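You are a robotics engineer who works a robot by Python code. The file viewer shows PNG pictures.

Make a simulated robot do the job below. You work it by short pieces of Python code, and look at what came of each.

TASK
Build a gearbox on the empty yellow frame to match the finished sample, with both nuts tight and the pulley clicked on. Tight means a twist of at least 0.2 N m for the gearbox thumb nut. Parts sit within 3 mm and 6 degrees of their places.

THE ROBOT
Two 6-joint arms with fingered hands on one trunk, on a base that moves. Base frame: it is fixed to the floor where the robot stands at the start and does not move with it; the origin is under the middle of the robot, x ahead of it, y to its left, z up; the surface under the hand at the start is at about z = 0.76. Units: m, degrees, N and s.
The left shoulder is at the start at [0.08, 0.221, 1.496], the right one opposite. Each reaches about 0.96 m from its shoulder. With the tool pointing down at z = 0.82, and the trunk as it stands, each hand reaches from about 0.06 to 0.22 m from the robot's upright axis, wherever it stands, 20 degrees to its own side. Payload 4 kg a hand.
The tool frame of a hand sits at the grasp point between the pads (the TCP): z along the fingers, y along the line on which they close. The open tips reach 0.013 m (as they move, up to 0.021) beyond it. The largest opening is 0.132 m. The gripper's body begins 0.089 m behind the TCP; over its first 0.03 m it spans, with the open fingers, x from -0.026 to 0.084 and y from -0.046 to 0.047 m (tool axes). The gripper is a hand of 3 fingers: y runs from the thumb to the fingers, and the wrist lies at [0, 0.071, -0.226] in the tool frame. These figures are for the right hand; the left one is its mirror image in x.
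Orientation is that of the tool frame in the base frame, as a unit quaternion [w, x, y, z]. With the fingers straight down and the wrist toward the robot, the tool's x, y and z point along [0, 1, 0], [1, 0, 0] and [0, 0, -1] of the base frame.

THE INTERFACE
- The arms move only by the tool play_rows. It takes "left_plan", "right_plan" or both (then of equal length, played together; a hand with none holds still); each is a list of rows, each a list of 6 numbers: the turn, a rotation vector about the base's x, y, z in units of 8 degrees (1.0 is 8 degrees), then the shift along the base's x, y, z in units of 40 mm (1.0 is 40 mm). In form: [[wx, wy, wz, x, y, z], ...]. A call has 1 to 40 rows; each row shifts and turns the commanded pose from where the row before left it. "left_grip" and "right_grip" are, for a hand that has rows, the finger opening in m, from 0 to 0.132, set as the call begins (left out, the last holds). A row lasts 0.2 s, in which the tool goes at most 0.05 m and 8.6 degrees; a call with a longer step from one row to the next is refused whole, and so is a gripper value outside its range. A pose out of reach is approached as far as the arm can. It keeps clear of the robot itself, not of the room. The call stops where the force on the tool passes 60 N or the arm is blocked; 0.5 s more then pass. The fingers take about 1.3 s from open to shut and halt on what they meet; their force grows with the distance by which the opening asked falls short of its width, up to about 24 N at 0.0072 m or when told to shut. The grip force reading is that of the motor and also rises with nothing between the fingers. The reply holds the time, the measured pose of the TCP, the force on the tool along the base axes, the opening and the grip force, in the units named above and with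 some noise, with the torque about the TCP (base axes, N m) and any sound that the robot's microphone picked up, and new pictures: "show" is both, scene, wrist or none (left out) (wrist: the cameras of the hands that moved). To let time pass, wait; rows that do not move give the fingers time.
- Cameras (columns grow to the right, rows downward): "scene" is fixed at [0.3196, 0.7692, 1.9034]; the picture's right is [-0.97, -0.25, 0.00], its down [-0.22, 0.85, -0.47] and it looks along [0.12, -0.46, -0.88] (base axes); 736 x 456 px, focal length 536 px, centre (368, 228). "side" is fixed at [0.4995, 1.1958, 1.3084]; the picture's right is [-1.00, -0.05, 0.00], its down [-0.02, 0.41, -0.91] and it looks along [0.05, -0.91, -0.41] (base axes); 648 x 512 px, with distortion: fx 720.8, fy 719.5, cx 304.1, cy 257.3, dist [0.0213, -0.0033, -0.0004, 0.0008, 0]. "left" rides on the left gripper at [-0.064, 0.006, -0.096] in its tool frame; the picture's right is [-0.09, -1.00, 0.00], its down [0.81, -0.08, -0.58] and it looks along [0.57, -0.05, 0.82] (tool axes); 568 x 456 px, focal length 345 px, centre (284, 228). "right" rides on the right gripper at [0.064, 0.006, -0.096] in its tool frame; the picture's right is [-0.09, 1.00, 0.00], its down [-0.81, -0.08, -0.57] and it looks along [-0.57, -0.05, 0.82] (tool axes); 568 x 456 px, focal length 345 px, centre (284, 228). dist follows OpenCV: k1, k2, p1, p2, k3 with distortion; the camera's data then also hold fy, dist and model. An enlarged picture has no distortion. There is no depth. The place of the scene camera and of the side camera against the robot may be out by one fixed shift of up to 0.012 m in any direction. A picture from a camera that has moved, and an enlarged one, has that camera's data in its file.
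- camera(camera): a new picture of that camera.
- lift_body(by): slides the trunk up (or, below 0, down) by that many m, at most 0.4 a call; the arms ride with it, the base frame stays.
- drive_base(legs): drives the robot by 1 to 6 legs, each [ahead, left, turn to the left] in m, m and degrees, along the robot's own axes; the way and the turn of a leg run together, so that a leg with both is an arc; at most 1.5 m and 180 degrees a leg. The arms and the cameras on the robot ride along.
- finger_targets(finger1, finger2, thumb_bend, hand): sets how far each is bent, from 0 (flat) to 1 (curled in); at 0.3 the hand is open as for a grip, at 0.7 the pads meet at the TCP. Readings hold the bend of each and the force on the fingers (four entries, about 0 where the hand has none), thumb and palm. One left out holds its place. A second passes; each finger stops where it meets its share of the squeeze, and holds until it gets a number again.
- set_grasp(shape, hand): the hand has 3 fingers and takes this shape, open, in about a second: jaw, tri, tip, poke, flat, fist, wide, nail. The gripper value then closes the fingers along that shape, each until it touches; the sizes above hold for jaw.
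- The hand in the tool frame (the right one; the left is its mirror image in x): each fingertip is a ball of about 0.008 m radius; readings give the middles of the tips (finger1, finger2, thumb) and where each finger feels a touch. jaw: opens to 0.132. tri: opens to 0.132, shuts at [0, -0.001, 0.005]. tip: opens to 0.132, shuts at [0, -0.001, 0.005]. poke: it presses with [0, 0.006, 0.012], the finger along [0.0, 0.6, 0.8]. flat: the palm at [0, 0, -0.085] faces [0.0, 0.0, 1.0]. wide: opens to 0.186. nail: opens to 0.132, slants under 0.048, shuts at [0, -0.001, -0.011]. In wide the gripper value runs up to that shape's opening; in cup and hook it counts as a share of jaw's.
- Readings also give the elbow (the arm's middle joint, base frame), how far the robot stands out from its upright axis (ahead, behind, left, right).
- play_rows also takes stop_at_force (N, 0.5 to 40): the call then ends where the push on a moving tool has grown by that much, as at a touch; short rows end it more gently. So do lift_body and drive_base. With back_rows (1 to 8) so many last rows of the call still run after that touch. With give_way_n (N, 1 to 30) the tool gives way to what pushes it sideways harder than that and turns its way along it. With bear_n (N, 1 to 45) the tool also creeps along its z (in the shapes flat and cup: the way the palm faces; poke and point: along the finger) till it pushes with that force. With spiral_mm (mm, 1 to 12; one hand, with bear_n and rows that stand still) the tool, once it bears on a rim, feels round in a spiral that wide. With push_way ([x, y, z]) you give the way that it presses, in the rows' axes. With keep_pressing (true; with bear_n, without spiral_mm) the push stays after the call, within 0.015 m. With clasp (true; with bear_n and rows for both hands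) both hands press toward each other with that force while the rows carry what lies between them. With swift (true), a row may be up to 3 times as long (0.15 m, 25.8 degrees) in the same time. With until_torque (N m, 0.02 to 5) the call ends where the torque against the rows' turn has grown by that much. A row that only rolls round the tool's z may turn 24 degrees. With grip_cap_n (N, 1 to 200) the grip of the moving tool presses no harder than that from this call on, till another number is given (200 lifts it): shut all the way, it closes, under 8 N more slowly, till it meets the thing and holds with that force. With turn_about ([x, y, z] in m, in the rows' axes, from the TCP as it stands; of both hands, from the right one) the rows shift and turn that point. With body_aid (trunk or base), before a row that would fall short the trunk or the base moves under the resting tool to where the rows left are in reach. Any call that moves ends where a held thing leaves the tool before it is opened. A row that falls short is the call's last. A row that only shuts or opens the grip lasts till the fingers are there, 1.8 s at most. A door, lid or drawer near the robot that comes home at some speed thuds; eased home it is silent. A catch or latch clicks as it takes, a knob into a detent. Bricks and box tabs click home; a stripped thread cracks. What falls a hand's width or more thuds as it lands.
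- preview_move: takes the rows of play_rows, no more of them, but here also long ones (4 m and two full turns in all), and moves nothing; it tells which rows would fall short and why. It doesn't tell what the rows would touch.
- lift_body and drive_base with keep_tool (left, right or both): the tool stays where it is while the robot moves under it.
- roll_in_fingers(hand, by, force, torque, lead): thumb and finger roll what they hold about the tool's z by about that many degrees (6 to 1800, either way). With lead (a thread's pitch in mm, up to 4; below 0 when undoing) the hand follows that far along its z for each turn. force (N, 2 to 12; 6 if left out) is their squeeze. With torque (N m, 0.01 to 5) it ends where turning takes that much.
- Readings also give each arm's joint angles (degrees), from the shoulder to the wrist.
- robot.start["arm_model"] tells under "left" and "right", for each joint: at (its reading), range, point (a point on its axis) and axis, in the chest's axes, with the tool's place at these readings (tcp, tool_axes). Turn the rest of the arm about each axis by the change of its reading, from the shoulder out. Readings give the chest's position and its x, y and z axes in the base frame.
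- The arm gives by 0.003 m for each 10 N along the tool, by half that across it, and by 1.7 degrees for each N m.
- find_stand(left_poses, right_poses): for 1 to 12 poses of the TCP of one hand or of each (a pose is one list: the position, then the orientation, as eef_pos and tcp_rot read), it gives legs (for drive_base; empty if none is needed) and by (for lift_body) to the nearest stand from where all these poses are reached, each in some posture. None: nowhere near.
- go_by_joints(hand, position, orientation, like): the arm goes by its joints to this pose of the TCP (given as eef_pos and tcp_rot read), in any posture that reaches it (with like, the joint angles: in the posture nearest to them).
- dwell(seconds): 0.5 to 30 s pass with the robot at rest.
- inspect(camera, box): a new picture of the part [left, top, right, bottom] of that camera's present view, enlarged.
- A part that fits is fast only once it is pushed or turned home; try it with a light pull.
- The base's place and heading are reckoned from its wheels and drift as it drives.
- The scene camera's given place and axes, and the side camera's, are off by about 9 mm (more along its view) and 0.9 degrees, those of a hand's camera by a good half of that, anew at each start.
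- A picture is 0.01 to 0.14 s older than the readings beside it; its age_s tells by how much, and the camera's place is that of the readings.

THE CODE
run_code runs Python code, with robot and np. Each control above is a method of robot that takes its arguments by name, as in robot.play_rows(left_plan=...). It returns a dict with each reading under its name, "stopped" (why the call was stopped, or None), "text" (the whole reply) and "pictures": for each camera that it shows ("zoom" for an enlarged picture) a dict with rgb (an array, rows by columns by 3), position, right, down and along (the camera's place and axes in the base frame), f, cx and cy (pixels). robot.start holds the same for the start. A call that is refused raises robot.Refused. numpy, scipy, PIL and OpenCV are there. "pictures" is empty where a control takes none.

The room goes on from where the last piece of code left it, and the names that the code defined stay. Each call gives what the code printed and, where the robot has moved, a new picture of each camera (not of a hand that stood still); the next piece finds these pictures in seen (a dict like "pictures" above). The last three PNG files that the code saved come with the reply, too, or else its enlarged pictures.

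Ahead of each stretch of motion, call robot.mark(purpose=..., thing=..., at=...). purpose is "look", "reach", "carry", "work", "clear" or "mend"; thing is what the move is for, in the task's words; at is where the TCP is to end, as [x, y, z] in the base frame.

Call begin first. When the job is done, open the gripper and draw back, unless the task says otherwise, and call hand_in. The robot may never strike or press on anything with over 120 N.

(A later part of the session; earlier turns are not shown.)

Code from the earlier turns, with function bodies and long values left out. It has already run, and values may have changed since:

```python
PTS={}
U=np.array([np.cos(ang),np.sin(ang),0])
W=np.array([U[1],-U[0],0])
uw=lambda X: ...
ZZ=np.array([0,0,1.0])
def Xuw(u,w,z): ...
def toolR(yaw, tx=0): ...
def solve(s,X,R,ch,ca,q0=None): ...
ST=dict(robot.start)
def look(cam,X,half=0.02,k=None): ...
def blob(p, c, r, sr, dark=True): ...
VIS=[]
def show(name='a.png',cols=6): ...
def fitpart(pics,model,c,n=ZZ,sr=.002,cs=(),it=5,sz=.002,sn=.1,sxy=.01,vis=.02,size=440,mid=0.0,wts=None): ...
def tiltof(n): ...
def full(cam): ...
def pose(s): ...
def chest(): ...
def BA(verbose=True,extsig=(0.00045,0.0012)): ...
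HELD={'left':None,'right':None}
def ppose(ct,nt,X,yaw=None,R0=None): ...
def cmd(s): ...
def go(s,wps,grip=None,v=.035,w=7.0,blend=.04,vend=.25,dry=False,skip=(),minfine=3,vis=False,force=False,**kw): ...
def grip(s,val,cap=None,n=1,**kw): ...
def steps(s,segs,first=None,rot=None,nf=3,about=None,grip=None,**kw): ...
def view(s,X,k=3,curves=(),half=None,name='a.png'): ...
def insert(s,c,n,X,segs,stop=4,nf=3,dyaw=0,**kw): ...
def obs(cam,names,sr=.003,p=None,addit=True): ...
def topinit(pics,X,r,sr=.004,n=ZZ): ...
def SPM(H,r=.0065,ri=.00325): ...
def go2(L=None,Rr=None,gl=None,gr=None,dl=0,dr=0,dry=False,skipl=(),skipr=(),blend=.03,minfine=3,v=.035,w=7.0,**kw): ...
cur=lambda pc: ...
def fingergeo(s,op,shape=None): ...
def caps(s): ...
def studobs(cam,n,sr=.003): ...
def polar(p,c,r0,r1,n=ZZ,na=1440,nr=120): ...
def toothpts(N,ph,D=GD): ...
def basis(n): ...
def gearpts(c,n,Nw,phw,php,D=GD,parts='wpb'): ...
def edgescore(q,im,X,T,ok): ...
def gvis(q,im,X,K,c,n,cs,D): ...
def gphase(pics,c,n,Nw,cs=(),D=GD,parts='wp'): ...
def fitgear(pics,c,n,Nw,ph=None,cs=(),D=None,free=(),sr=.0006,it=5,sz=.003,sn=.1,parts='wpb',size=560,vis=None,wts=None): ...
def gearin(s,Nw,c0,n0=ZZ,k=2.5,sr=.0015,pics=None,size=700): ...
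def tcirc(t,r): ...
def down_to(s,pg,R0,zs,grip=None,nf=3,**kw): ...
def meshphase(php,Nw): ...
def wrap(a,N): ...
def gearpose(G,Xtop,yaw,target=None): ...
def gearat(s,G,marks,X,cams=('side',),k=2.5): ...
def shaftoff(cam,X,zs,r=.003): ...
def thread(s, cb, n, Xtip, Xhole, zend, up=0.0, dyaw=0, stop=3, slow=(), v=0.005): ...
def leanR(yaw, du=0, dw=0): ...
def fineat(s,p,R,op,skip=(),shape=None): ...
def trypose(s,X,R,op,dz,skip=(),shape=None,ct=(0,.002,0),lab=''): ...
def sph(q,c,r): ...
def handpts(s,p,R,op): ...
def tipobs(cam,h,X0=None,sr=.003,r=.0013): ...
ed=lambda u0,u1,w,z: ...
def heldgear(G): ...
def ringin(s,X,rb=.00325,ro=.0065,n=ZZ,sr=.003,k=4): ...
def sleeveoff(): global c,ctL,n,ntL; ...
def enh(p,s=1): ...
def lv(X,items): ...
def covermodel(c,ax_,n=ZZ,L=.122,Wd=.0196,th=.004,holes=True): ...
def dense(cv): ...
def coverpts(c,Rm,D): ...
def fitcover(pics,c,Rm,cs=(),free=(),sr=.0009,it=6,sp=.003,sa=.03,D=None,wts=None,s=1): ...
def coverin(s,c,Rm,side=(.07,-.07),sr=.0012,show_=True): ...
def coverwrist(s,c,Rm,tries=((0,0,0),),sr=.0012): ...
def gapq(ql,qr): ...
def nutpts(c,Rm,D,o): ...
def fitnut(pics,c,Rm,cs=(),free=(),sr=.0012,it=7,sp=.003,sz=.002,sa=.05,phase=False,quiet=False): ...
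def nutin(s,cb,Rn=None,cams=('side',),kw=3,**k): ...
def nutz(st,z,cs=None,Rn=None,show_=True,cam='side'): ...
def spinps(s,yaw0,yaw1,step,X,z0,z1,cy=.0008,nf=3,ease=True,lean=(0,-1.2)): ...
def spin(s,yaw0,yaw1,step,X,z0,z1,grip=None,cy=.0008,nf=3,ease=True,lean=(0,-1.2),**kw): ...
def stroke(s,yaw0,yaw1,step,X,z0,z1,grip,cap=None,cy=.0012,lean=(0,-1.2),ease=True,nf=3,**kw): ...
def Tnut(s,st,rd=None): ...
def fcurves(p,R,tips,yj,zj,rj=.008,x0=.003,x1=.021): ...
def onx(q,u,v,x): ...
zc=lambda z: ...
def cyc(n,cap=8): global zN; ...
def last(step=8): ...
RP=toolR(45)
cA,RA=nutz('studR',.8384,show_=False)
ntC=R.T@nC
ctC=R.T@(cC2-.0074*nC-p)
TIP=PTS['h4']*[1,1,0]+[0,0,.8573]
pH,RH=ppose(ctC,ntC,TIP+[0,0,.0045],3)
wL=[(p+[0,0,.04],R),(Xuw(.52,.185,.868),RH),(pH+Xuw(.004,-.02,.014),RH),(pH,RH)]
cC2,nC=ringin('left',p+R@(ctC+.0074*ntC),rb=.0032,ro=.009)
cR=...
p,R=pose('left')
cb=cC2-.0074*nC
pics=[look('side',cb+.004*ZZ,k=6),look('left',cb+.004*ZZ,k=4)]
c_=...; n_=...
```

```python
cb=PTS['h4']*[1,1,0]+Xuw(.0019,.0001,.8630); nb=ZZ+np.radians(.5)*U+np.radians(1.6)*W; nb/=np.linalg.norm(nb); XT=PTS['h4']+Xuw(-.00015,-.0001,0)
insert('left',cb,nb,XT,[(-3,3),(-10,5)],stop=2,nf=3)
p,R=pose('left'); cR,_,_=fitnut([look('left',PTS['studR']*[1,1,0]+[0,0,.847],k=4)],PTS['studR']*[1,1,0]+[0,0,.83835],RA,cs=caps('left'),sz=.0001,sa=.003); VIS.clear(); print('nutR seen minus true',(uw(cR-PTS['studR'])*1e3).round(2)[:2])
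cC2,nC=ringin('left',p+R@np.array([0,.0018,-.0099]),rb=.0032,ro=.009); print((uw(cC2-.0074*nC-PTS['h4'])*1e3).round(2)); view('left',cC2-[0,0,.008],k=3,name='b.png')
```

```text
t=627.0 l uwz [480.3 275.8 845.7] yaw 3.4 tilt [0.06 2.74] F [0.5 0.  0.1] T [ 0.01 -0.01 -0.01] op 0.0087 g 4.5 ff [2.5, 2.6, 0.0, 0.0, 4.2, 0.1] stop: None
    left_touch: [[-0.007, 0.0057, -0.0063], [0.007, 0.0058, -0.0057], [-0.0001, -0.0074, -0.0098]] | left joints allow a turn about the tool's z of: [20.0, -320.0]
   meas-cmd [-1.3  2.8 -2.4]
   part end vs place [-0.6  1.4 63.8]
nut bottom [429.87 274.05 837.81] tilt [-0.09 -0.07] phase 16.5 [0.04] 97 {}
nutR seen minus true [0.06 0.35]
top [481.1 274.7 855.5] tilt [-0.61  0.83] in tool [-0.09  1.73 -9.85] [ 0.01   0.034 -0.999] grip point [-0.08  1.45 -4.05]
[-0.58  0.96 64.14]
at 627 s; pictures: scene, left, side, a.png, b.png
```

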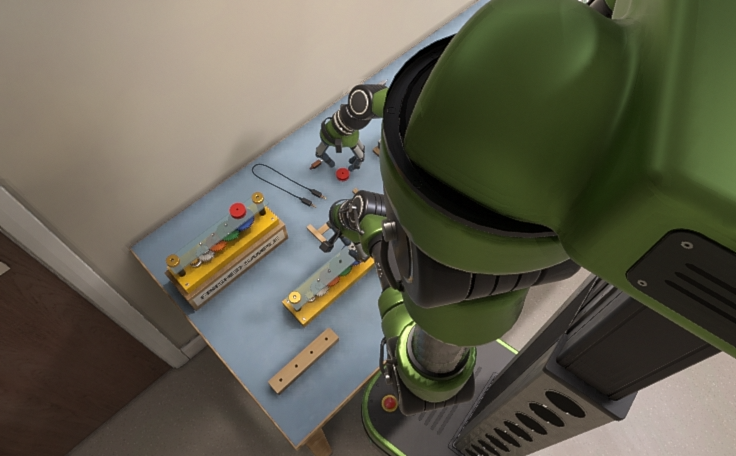

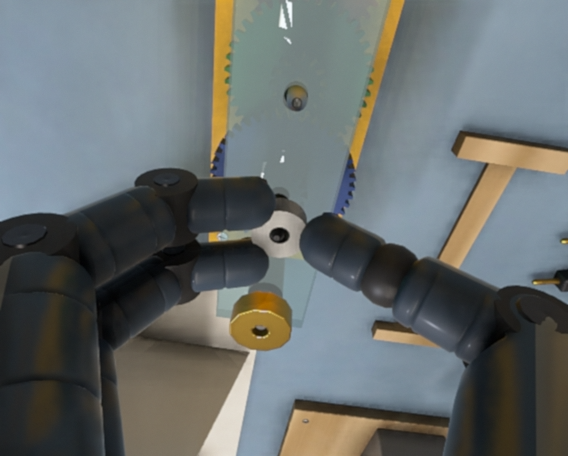

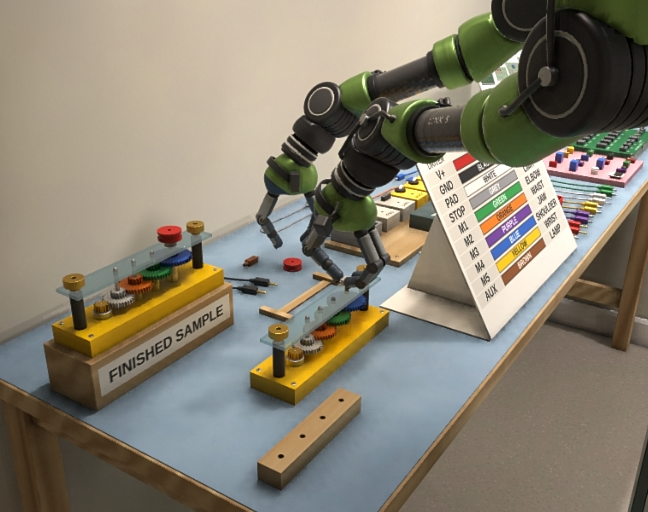

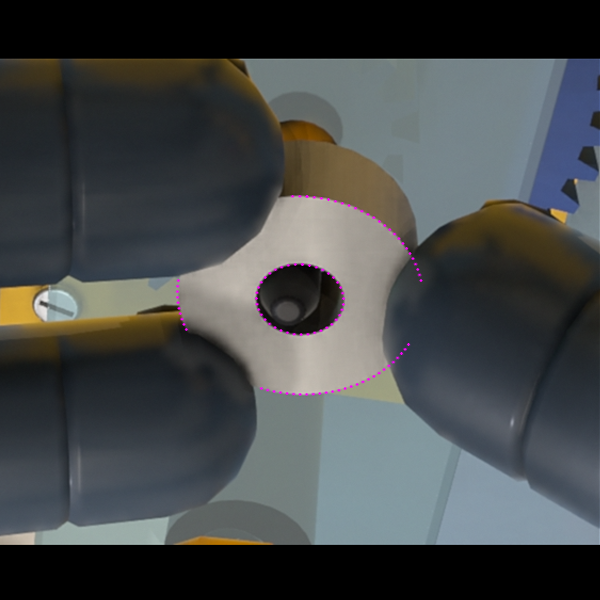

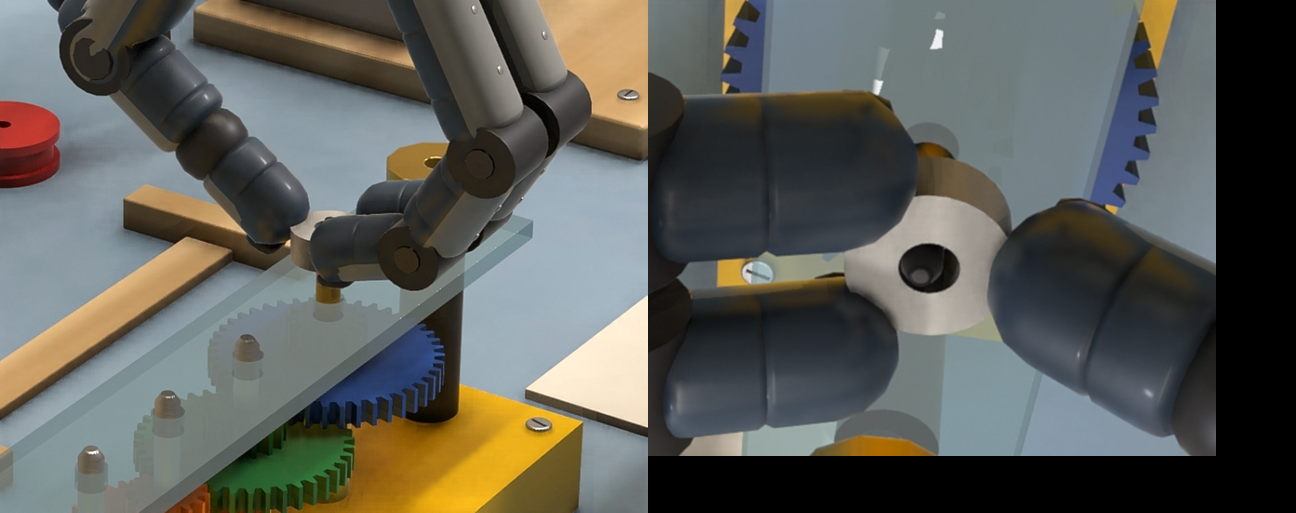

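```python
steps('left',[(-.4,2),(-4.6,4),(-6.5,5)],first=(.45,-.85),nf=2,stop_at_force=2.5)
p,R=pose('left'); cC2,nC=ringin('left',p+R@np.array([0,.0018,-.0099]),rb=.0032,ro=.009); print((uw(cC2-.0074*nC-PTS['h4'])*1e3).round(2)); view('left',cC2-[0,0,.004],k=3,name='b.png')
```

```text
t=630.1 l uwz [480.7 273.4 835.2] yaw 3.4 tilt [0.06 2.74] F [ 0.  -0.1  1.1] T [-0.03 -0.01  0.02] op 0.005 g 4.6 ff [0.5, 0.2, 0.0, 0.1, 0.6, 0.0] stop: stopped in row 11 (left hand): the force on the tool changed by as much as was asked; the commanded pose now lies on the row's line, as far along as the tool got
    left_touch: [[-0.0095, 0.0046, -0.0052], -, [0.0002, -0.0059, -0.0095]] | left joints allow a turn about the tool's z of: [20.0, -320.0] | stopped in row 11 (left hand): the force on the tool changed by as much as was asked; the commanded pose now lies on the row's line, as far along as the tool got
top [481.1 272.4 845.8] tilt [-0.12 -1.03] in tool [ -0.05   1.9  -10.07] [-0.001  0.065 -0.998] grip point [-0.04  1.63 -4.27]
[-0.65 -1.1  54.5 ]
at 630 s; pictures: scene, left, side, a.png, b.png
```

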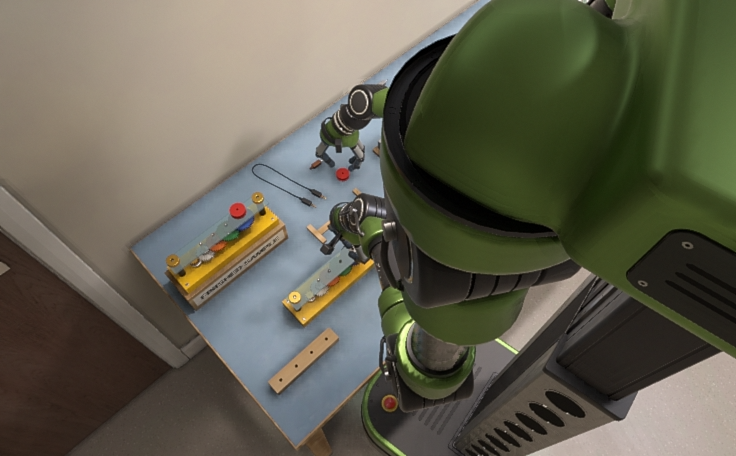

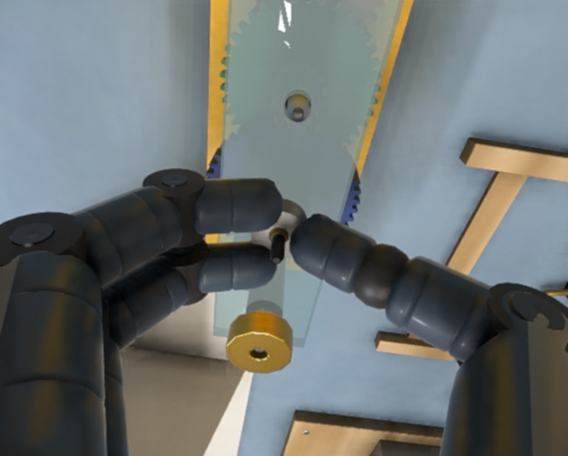

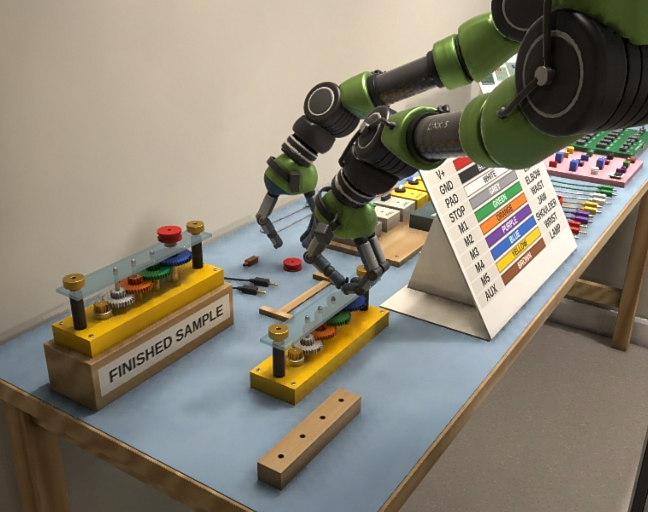

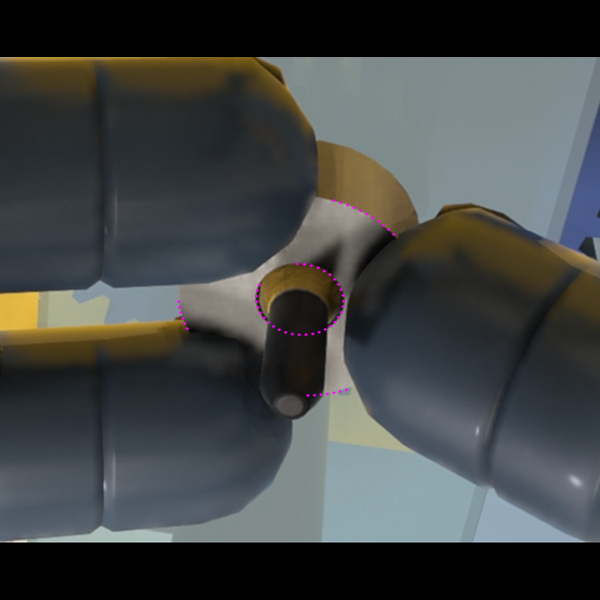

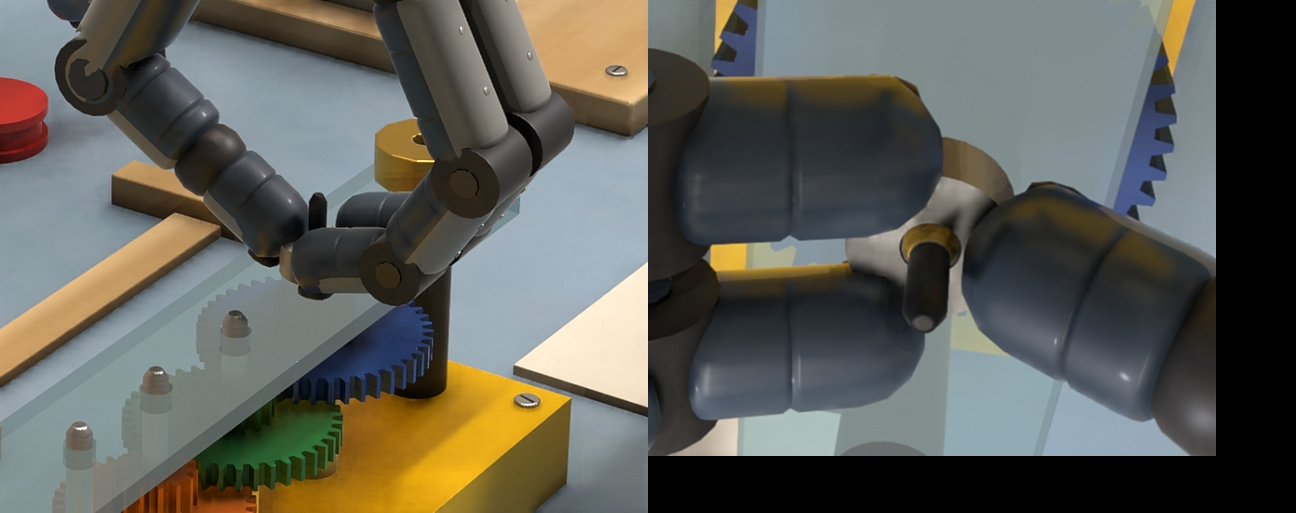

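```python
HELD['left']=None; p,R=cmd('left'); park=Xuw(.72,.31,.975)
wL=[(p+[0,0,.035],R),(Xuw(.56,.28,.92),toolR(20)),(park,toolR(55))]
sk=('h4s','cover','blueW','blueP','spXs')
go2(wL,None,gl=.028,skipl=sk,dry=True)
ch,ca=chest(); ql,_=solve('left',park,toolR(55),ch,ca); print([round(gapq(ql,solve('right',PTS['h4']*[1,1,0]+[0,0,.87],toolR(y),ch,ca)[0])*1e3) for y in(120,150,180,200)])
robot.mark(purpose='clear',thing='collar',at=[float(x) for x in park])
grip('left',.028)
p,R=cmd('left'); wL[0]=(p+[0,0,.035],R); go('left',wL,skip=sk,blend=.03)
a=look('side',PTS['h4']*[1,1,0]+[0,0,.845],k=6); c_,n_=fitpart([a],SPM(.0074,.009,.0032)[:1]+SPM(.0074,.009,.0032)[2:],PTS['h4']*[1,1,0]+[0,0,.8378],ZZ,sr=.001,vis=.022,mid=.008,size=700,sxy=.0004,sn=.02); show(cols=1); print((uw(c_-PTS['h4'])*1e3).round(2),tiltof(n_))
```

```text
left 11 rows; unreachable [] clear {'sign': (0.06, 0), 'sample': (0.138, 0), 'wall': (0.332, 10), 'col': (0.021, 6)} 
   q end [  -4.  -10.    0.  106.  -31.  -70. -127.] J4min 84 J6 -70..-46 |J7|max 133
   near (mm,row): {'nutR': (21, 0), 'h3s': (24, 0), 'greenP': (28, 0), 'greenW': (29, 0), 'studR': (31, 0)}
   rows 11 gap between arms (0.138, 0)
   ok every row is in reach
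left 
[134, 115, 88, 68]
t=631.3 l uwz [481.  273.6 835. ] yaw 3.4 tilt [0.06 2.74] F [-0.8  0.2  0.7] T [ 0.01 -0.02  0.  ] op 0.028 g 0.0 ff [0.0, 0.0, 0.0, 0.0, 0.0, 0.0] stop: None
    left_mean force: [-0.03, -0.11, 1.39] | right_mean force: [-0.07, -0.05, 0.09] | left joints allow a turn about the tool's z of: [20.0, -320.0]
   meas-cmd [ 0.3  0.2 -0.2]
   tips [[-12.8, 21.1, -11.5], [12.4, 22.0, -11.4], [0.1, -22.8, -11.1]]
left 11 rows; unreachable [] clear {'sign': (0.06, 0), 'sample': (0.138, 0), 'wall': (0.332, 10), 'col': (0.021, 6)} 
   q end [  -4.  -10.    0.  106.  -31.  -70. -127.] J4min 84 J6 -70..-46 |J7|max 133
   near (mm,row): {'nutR': (21, 0), 'h3s': (24, 0), 'greenW': (28, 0), 'greenP': (28, 0), 'studR': (31, 0)}
t=634.1 l uwz [720.7 310.9 974.5] yaw 54.9 tilt [-0.62  0.18] F [-0.2 -0.3 -0.4] T [ 0.01 -0.02  0.01] op 0.028 g 0.1 ff [0.0, 0.0, 0.0, 0.1, 0.0, 0.0] stop: None
    left joints allow a turn about the tool's z of: [30.0, -70.0]
   meas-cmd [ 0.7  0.9 -0.5]
   miss [ 1.6  1.1 -0.1] q [-4.7, -10.5, 0.0, 106.2, -31.9, -70.3, -126.3]
[-0.5  -0.72 54.47] [ 0.1  -0.08]
at 634 s; pictures: scene, left, side, a.png
```

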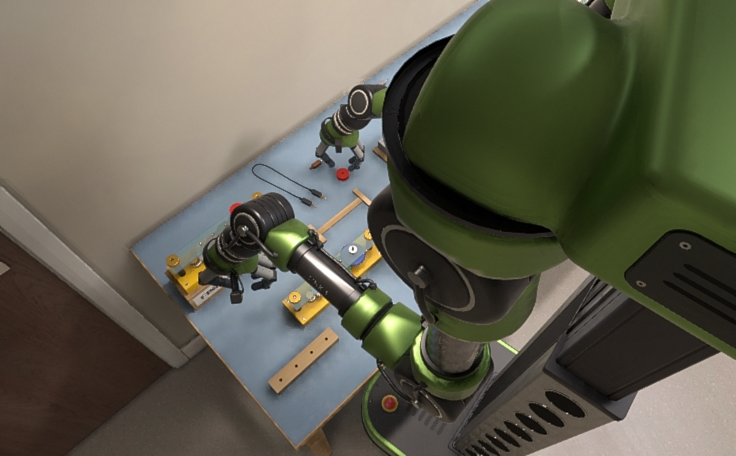

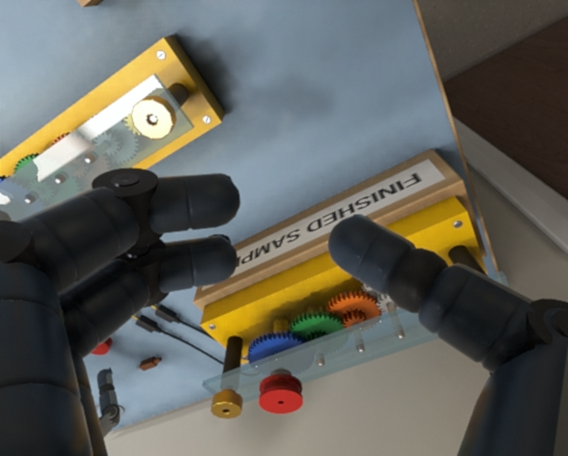

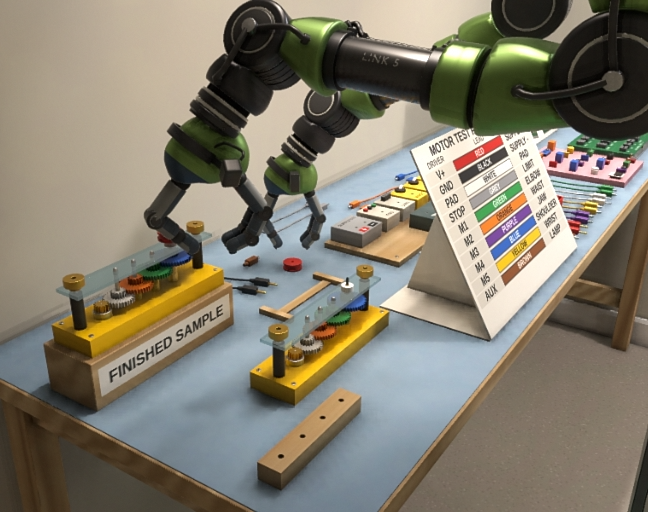

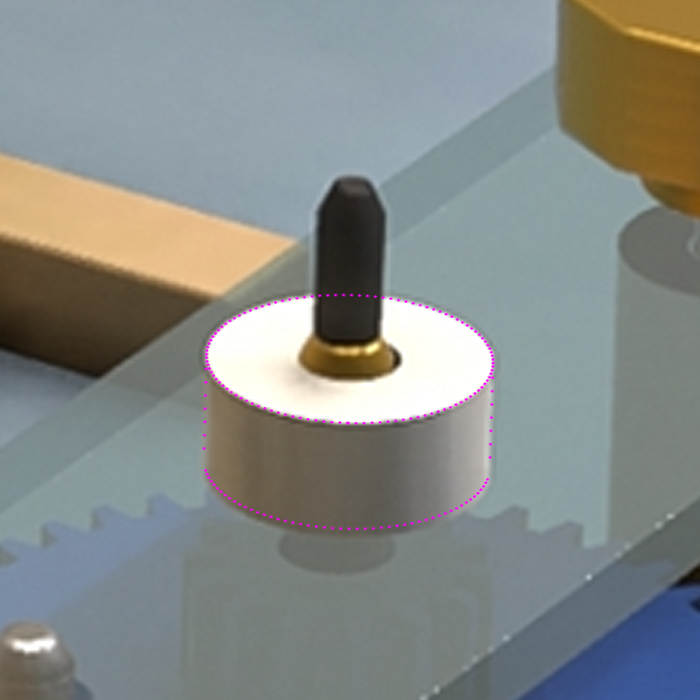

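```python
PUL=[('circ',.017,.0124,0,360),('circ',.00235,.0124,0,360),('sil',.017,.0098,.012),('circ',.017,0,-75,75)]
def pulin(s,cb,n=ZZ,cams=('side',),sr=.001,sz=.001,sn=.05,kw=2.6):
    p,R=pose(s); pics=[look(cm,cb+.007*n,k=6) for cm in cams]+[look(s,cb+.008*n,k=kw)]
    top=topinit(pics,cb+.0124*n,.00235,.003,n=n)
    c,n=fitpart(pics,PUL,top-.0124*n,n,sr=sr,cs=[(a_,b_,r-.0003) for a_,b_,r in caps(s)],vis=.028,mid=.007,it=6,size=600,sz=sz,sn=sn); show(cols=2)
    print('pulley bottom',(uw(c)*1e3).round(2),'tilt',tiltof(n),'in tool',(R.T@(c-p)*1e3).round(2),(R.T@n).round(3)); return c,n
full('right'); cP,nP=pulin('right',PTS['red']*[1,1,0]+[0,0,.7594],cams=(),sz=.0001,sn=.005)
pP=cP*[1,1,0]+[0,0,.7594+.0135]-RP@np.array([0,.002,0])
robot.mark(purpose='reach',thing='pulley',at=[float(x) for x in pP])
down_to('right',pP,RP,[4,8,9,8,5,3,2,1.5,1.5],grip=.043,nf=3,stop_at_force=2.5)
cP,nP=pulin('right',cP,sz=.0003,sn=.01); print(ST['right_fingertips'])
```

```text
bore right r 2.33 0.02 1.0
   tri [0.0]
pulley bottom [481.5  339.39 308.62] tilt [ -1.34 -13.64] in tool [-207.21  -11.53  506.14] [-0.152  0.188 -0.97 ]
Traceback (most recent call last):
  File "code247", line 10, in <module>
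    down_to('right',pP,RP,[4,8,9,8,5,3,2,1.5,1.5],grip=.043,nf=3,stop_at_force=2.5)
    ~~~~~~~^^^^^^^^^^^^^^^^^^^^^^^^^^^^^^^^^^^^^^^^^^^^^^^^^^^^^^^^^^^^^^^^^^^^^^^^
  File "code111", line 6, in down_to
    r=play(**{s+'_plan':torows(p,R,ps)},**kw); full(s); return r
  File "code46", line 7, in play
    r=upd(robot.play_rows(**kw),quiet=quiet,hand=hs[0] if len(hs)==1 else None)
          ~~~~~~~~~~~~~~~^^^^^^
Refused: row 1 steps farther than a row can; nothing moved
at 634 s; pictures: scene, side, a.png
```

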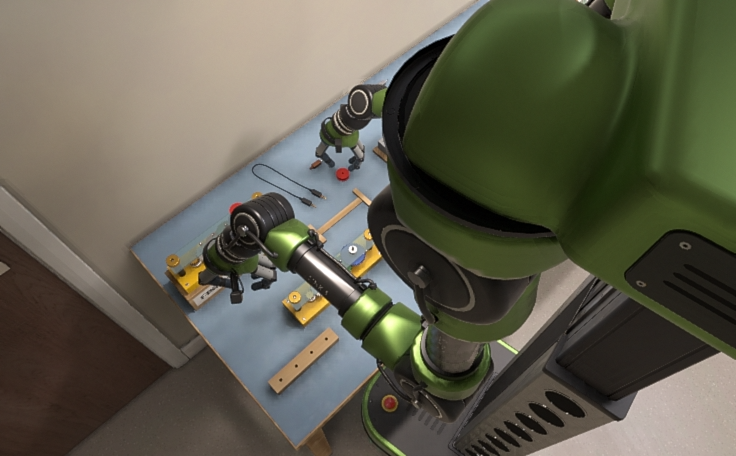

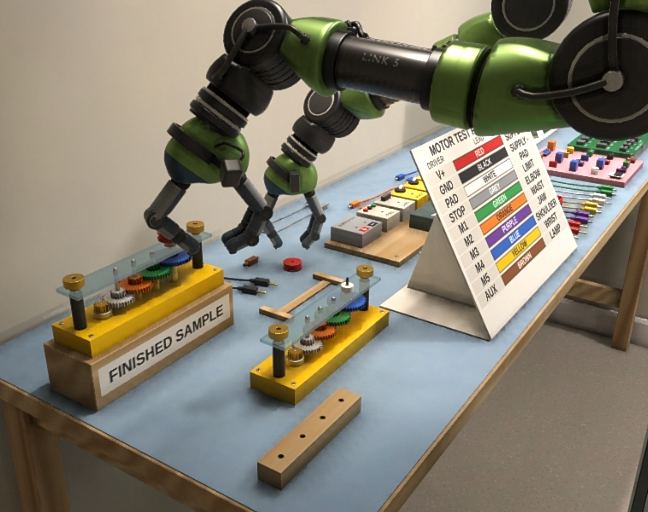

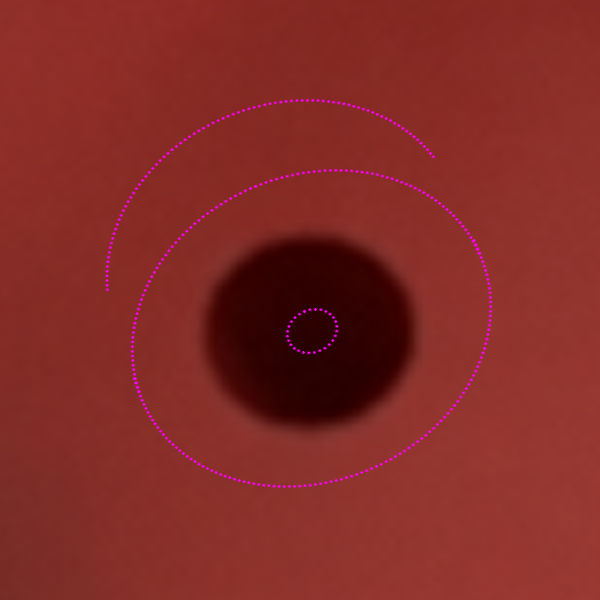

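```python
def pulin(s,cb,n=ZZ,cams=('side',),sr=.001,sz=.001,sn=.05,kw=2.6):
    p,R=pose(s); pics=[look(cm,cb+.007*n,k=6) for cm in cams]+[look(s,cb+.008*n,k=kw)]
    top=blob(pics[-1],cb+.0124*n,.00235,.003)
    c,n2=fitpart(pics,PUL,top-.0124*n,n,sr=sr,cs=[(a_,b_,r-.0003) for a_,b_,r in caps(s)],vis=.028,mid=.007,it=6,size=600,sz=sz,sn=sn); show(cols=2)
    print('pulley bottom',(uw(c)*1e3).round(2),'tilt',tiltof(n2),'in tool',(R.T@(c-p)*1e3).round(2),(R.T@n2).round(3)); assert np.linalg.norm(c-cb)<.006; return c,n2
cP,nP=pulin('right',PTS['red']*[1,1,0]+[0,0,.7594],cams=(),sz=.0001,sn=.005)
print(uw(pose('right')[0])*1e3,uw(cmd('right')[0])*1e3)
```

```text
pulley bottom [328.39 477.53 759.46] tilt [ 0.05 -0.04] in tool [-0.93  1.48 55.51] [-0.     0.004 -1.   ]
[328.9697 479.3581 814.9708] [329.5514 479.2483 814.5585]
at 634 s; pictures: a.png
```

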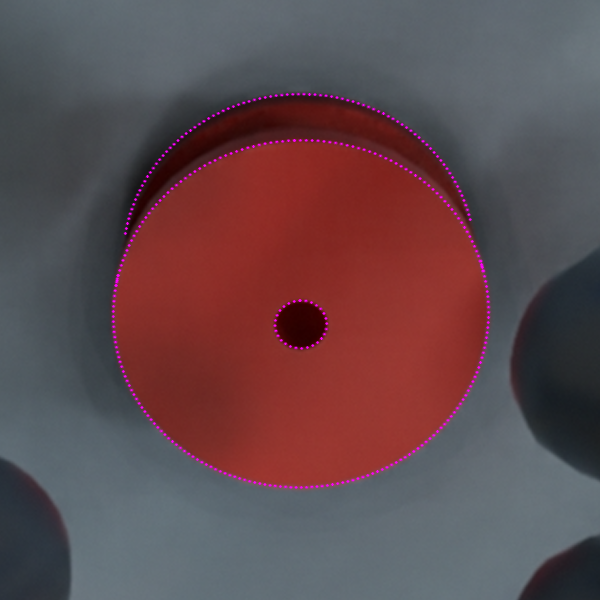

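```python
pP=cP*[1,1,0]+[0,0,.7594+.0135]-RP@np.array([0,.002,0]); assert np.linalg.norm((pP-pose('right')[0])[:2])<.004
robot.mark(purpose='reach',thing='pulley',at=[float(x) for x in pP])
down_to('right',pP,RP,[4,8,9,8,5,3,2,1.5,1.5],grip=.043,nf=3,stop_at_force=2.5)
cP,nP=pulin('right',cP,sz=.0003,sn=.01); print(ST['right_fingertips'])
```

```text
t=637.1 r uwz [329.9 479.2 773.6] yaw 45.2 tilt [0.18 0.11] F [-0.6 -0.2  1.1] T [-0.06 -0.01  0.  ] op 0.0431 g 0.0 ff [0.4, 0.0, 0.0, 0.0, 0.2, 0.0] stop: stopped in row 9 (right hand): the force on the tool changed by as much as was asked; the commanded pose now lies on the row's line, as far along as the tool got
    right_touch: [[0.0115, 0.0294, 0.0146], -, -] | right joints allow a turn about the tool's z of: [10.0, -20.0] | stopped in row 9 (right hand): the force on the tool changed by as much as was asked; the commanded pose now lies on the row's line, as far along as the tool got
pulley bottom [328.44 477.54 759.52] tilt [ 0.09 -0.2 ] in tool [ 0.04  1.9  15.09] [-0.003  0.005 -1.   ]
[[0.0128, 0.0294, 0.0052], [-0.0118, 0.0289, 0.0041], [-0.0002, -0.0309, 0.0038]]
at 637 s; pictures: scene, right, side, a.png
```

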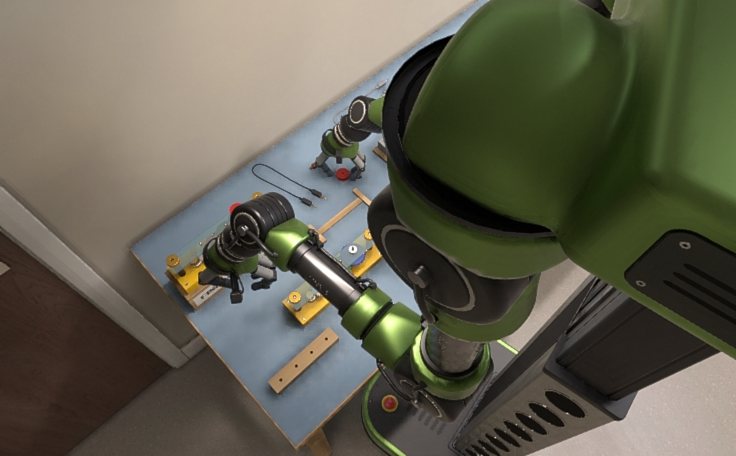

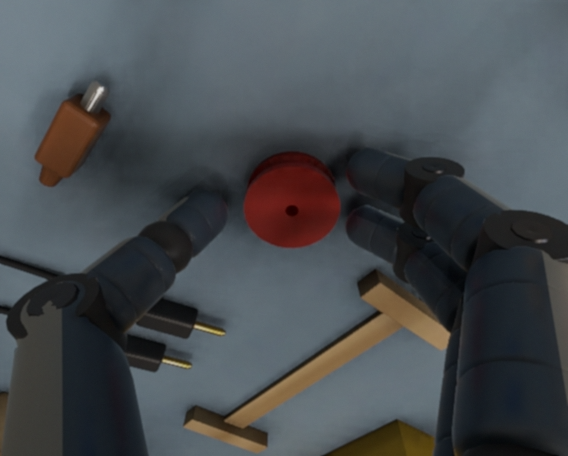

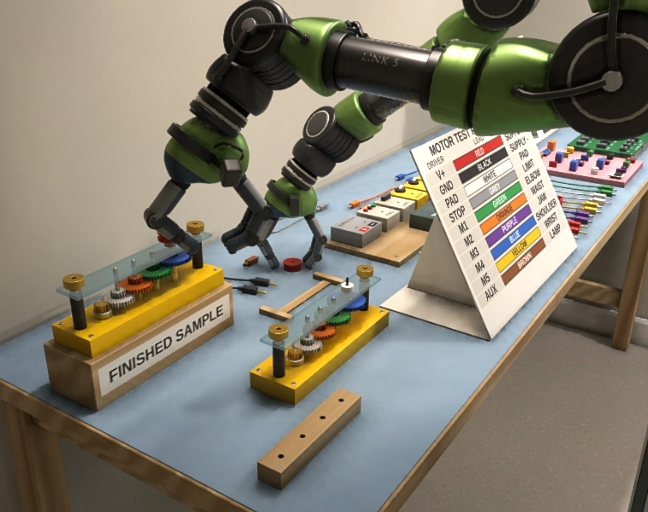

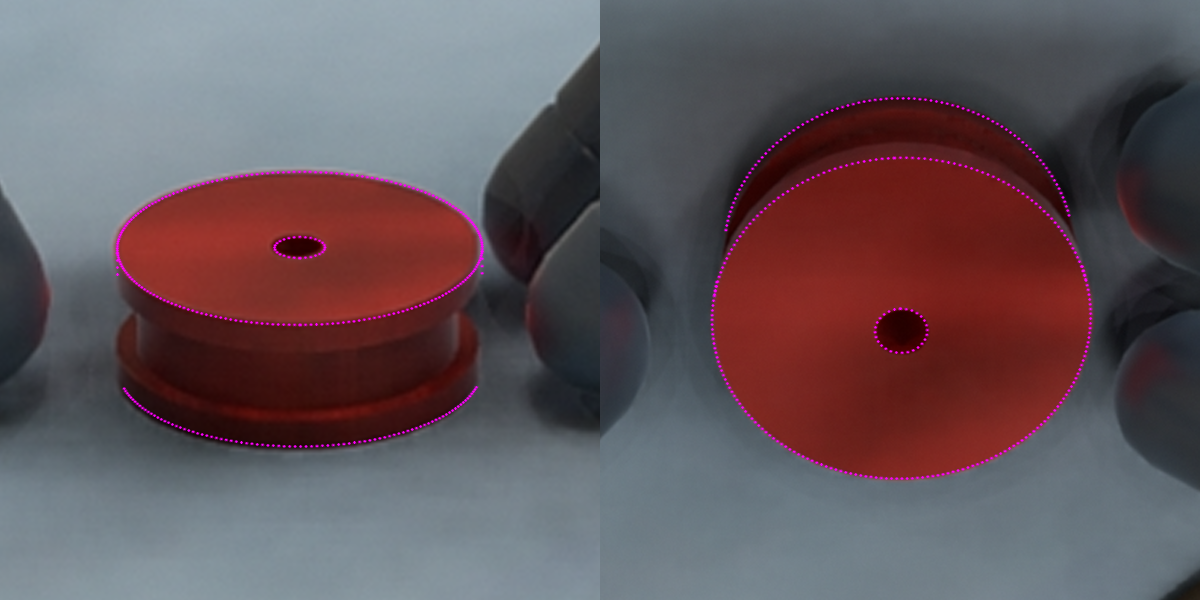

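```python
grip('right',0,cap=8)
robot.mark(purpose='carry',thing='pulley',at=[float(x) for x in PTS['h4']*[1,1,0]+[0,0,.863]])
steps('right',[(5,1),(12,1)])
p,R=pose('right'); cP,nP=pulin('right',p+R@np.array([0,.0019,.0151])); print(ST['right_fingertips'])
ctP=R.T@(cP-p); ntP=R.T@nP; HELD['right']=[(ctP+.0062*ntP+.0108*np.array([np.cos(a),np.sin(a),0]),.0062) for a in np.arange(8)*np.pi/4]
g1,o1,_=shaftoff('side',PTS['h4'],[.849,.852],r=.0022)
pH,RH=ppose(ctP,ntP,TIP+Xuw(-.0005,-.0007,.005),172)
wR=[(p+[0,0,.04],R),(Xuw(.40,.40,.875),toolR(100)),(pH+Xuw(-.015,.035,.016),toolR(160)),(pH,RH)]
go2(None,wR,dry=True,v=.03,skipr=('h4s',));
```

```text
t=638.2 r uwz [330.  478.8 773.5] yaw 45.2 tilt [0.18 0.11] F [ 0.5 -0.5 -0.4] T [0.01 0.01 0.  ] op 0.0291 g 8.3 ff [2.0, 1.6, 0.0, 0.1, 3.5, 0.0] stop: None
    left_mean force: [-0.08, 0.03, 0.16] | right_mean force: [-0.13, -0.03, 0.6] | right_touch: [[0.0077, 0.0155, 0.0043], [-0.0086, 0.0156, 0.0039], [0.0013, -0.0148, 0.004]] | right joints allow a turn about the tool's z of: [10.0, -20.0]
   meas-cmd [ 0.1 -0.4 -0.1]
   tips [[12.7, 21.2, 4.8], [-12.1, 20.9, 5.4], [0.1, -23.4, 4.4]]
t=639.2 r uwz [331.2 476.9 791.7] yaw 45.2 tilt [0.18 0.11] F [ 0.2 -0.3 -0.1] T [-0.03 -0.01 -0.02] op 0.0285 g 7.7 ff [3.1, 3.2, 0.0, 0.1, 6.3, 0.0] stop: None
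    right_touch: [[0.0084, 0.0166, 0.0031], [-0.0097, 0.015, 0.0031], [0.0011, -0.0156, 0.0027]] | right joints allow a turn about the tool's z of: [10.0, -40.0]
   meas-cmd [ 1.3 -2.1  1.1]
pulley bottom [329.62 475.55 775.95] tilt [1.42 1.74] in tool [-0.98  1.61 15.43] [ 0.005 -0.036 -0.999]
[[0.0127, 0.0212, 0.0048], [-0.0118, 0.0191, 0.005], [0.0, -0.0218, 0.0033]]
lateral dir [-0.51 -0.86  0.  ] offs [0.65 0.6 ]
right 22 rows; unreachable [] clear {'sign': (0.067, 19), 'sample': (0.085, 14), 'wall': (0.145, 0), 'col': (0.115, 21)} 
   q end [ -31.    9.    0.   67.   32. -105.   49.] J4min 49 J6 -105..-33 |J7|max 123
   near (mm,row): {'cover': (24, 21), 'nutR': (25, 20), 'h3s': (29, 21), 'blueP': (30, 21), 'studR': (35, 20)}
   rows 22 gap between arms (0.097, 21)
   ok every row is in reach
right
at 639 s; pictures: scene, right, side, a.png
```

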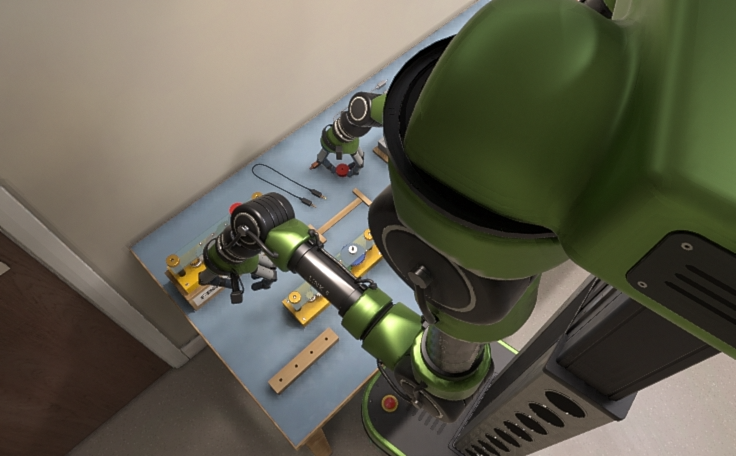

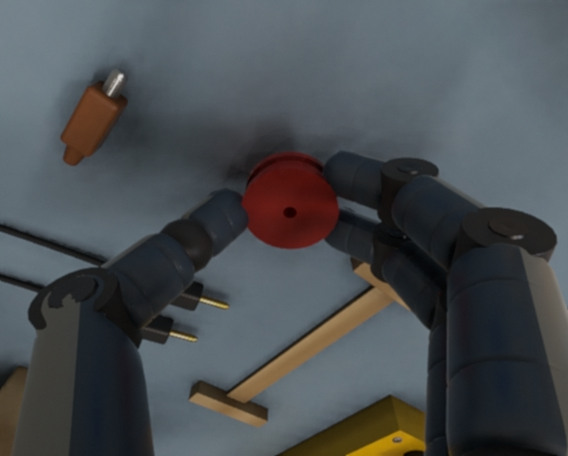

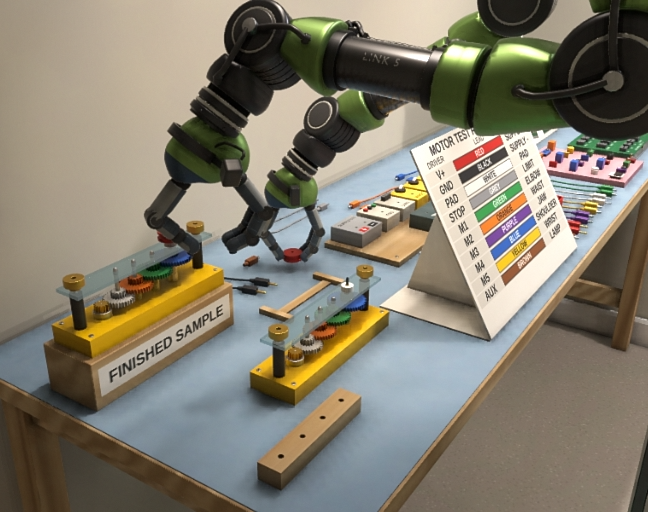

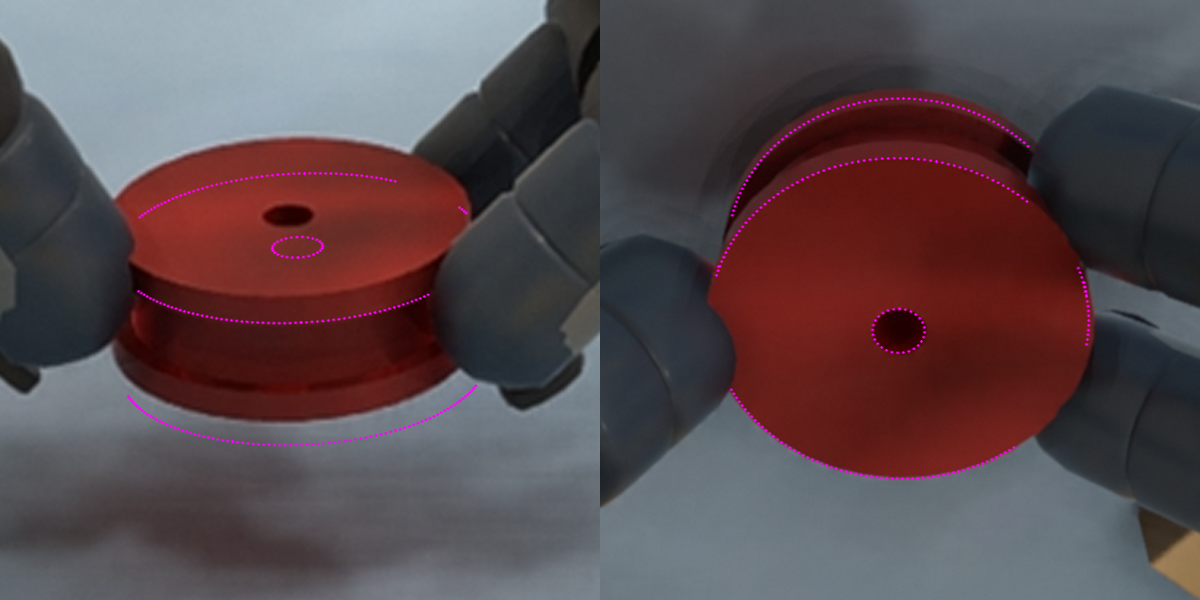

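```python
def pulin2(s,cb,n=ZZ,sr=.0009,sz=.001,sn=.06,kw=2.6):
    p,R=pose(s); pics=[look('side',cb+.007*n,k=6),look(s,cb+.008*n,k=kw)]
    top=topinit(pics,cb+.0124*n,.00235,.006,n=n); assert np.linalg.norm(top-cb-.0124*n)<.007
    c,n2=fitpart(pics,PUL,top-.0124*n,n,sr=sr,cs=[(a_,b_,r-.0003) for a_,b_,r in caps(s)],vis=.028,mid=.007,it=6,size=600,sz=sz,sn=sn); show(cols=2)
    print('pulley bottom',(uw(c)*1e3).round(2),'tilt',tiltof(n2),'in tool',(R.T@(c-p)*1e3).round(2),(R.T@n2).round(3)); return c,n2
cP,nP=pulin2('right',cP+[0,0,.0025])
```

```text
bore side r 2.28 0.029 0.85
   bore right r 2.33 0.027 0.99
   tri [0.0004, 0.0004]
pulley bottom [328.11 476.92 778.33] tilt [3.06 0.02] in tool [ 1.06  1.72 13.06] [-0.037 -0.035 -0.999]
at 639 s; pictures: a.png
```

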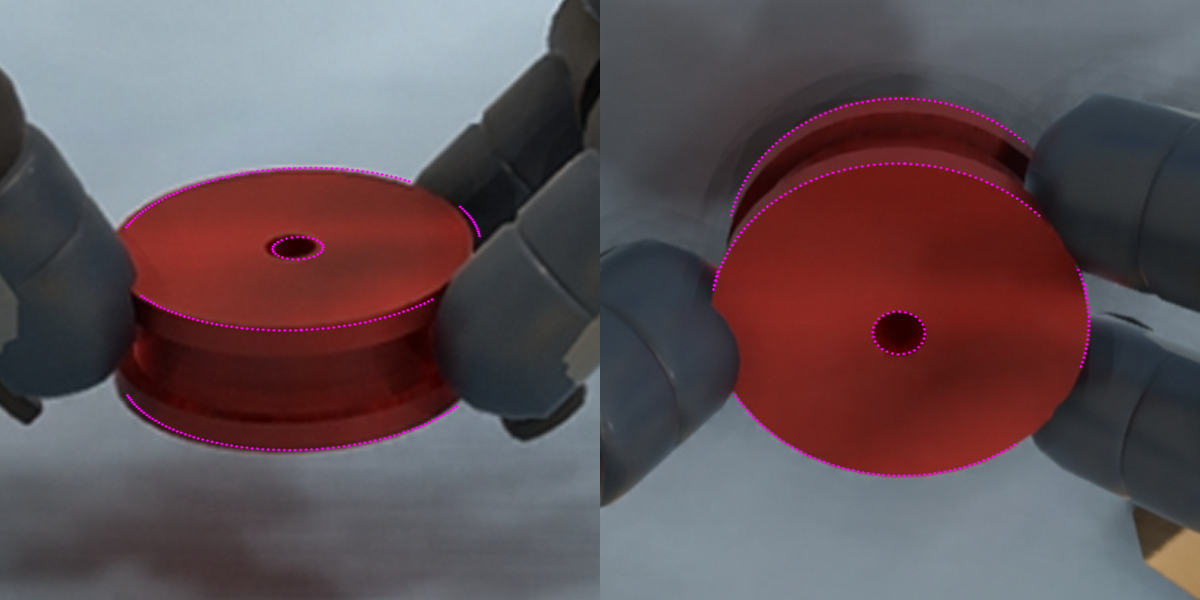

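```python
ctP=np.array([.0003,.0018,.0122]); ntP=np.array([0,-.015,-1.]); ntP/=np.linalg.norm(ntP)
pH,RH=ppose(ctP,ntP,TIP+Xuw(-.0004,-.0006,.006),172); p,R=cmd('right')
wR=[(p+[0,0,.04],R),(Xuw(.40,.40,.875),toolR(100)),(pH+Xuw(-.015,.035,.016),toolR(160)),(pH,RH)]
go('right',wR,grip=0.,v=.03,blend=.03,skip=('h4s',),grip_cap_n=16)
p,R=pose('right'); obs('right',['scFR','scBR'],.003); show('b.png'); BA(verbose=False)
cP,nP=pulin2('right',p+R@ctP); print(ST['right_fingertips'])
```

```text
right 22 rows; unreachable [] clear {'sign': (0.066, 19), 'sample': (0.085, 14), 'wall': (0.145, 0), 'col': (0.115, 21)} 
   q end [ -32.    9.    0.   68.   31. -104.   50.] J4min 49 J6 -104..-33 |J7|max 123
   near (mm,row): {'nutR': (22, 21), 'cover': (22, 21), 'blueP': (28, 21), 'h3s': (29, 21), 'studR': (32, 21)}
t=644.2 r uwz [479.2 272.  876.1] yaw 171.6 tilt [-0.04  1.21] F [ 0.2  0.3 -0.4] T [ 0.01 -0.02 -0.03] op 0.0265 g 16.1 ff [7.7, 7.1, 0.0, 0.1, 13.9, 0.0] stop: None
    right_touch: [[0.0095, 0.0171, 0.0024], [-0.0085, 0.0153, 0.0026], [0.0012, -0.0151, 0.0022]] | right joints allow a turn about the tool's z of: [110.0, -40.0]
   meas-cmd [-2.1  0.6  0.6]
   miss [-1.9  0.7  0. ] q [-31.0, 8.0, 0.0, 69.1, 30.8, -104.6, 49.6]
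right scFR off [5.41 3.77] r 2.60 0 1 
scBR not in view
scFR DROPPED
   bore side r 2.29 0.029 0.94
   bore right r 2.35 0.02 1.0
   tri [0.0004, 0.0004]
pulley bottom [479.61 274.33 862.99] tilt [0.02 0.28] in tool [ 0.6   2.46 12.49] [-0.001 -0.016 -1.   ]
[[0.0116, 0.0199, 0.005], [-0.0124, 0.019, 0.0035], [0.0005, -0.0204, 0.0031]]
at 644 s; pictures: scene, right, side, b.png, a.png
```

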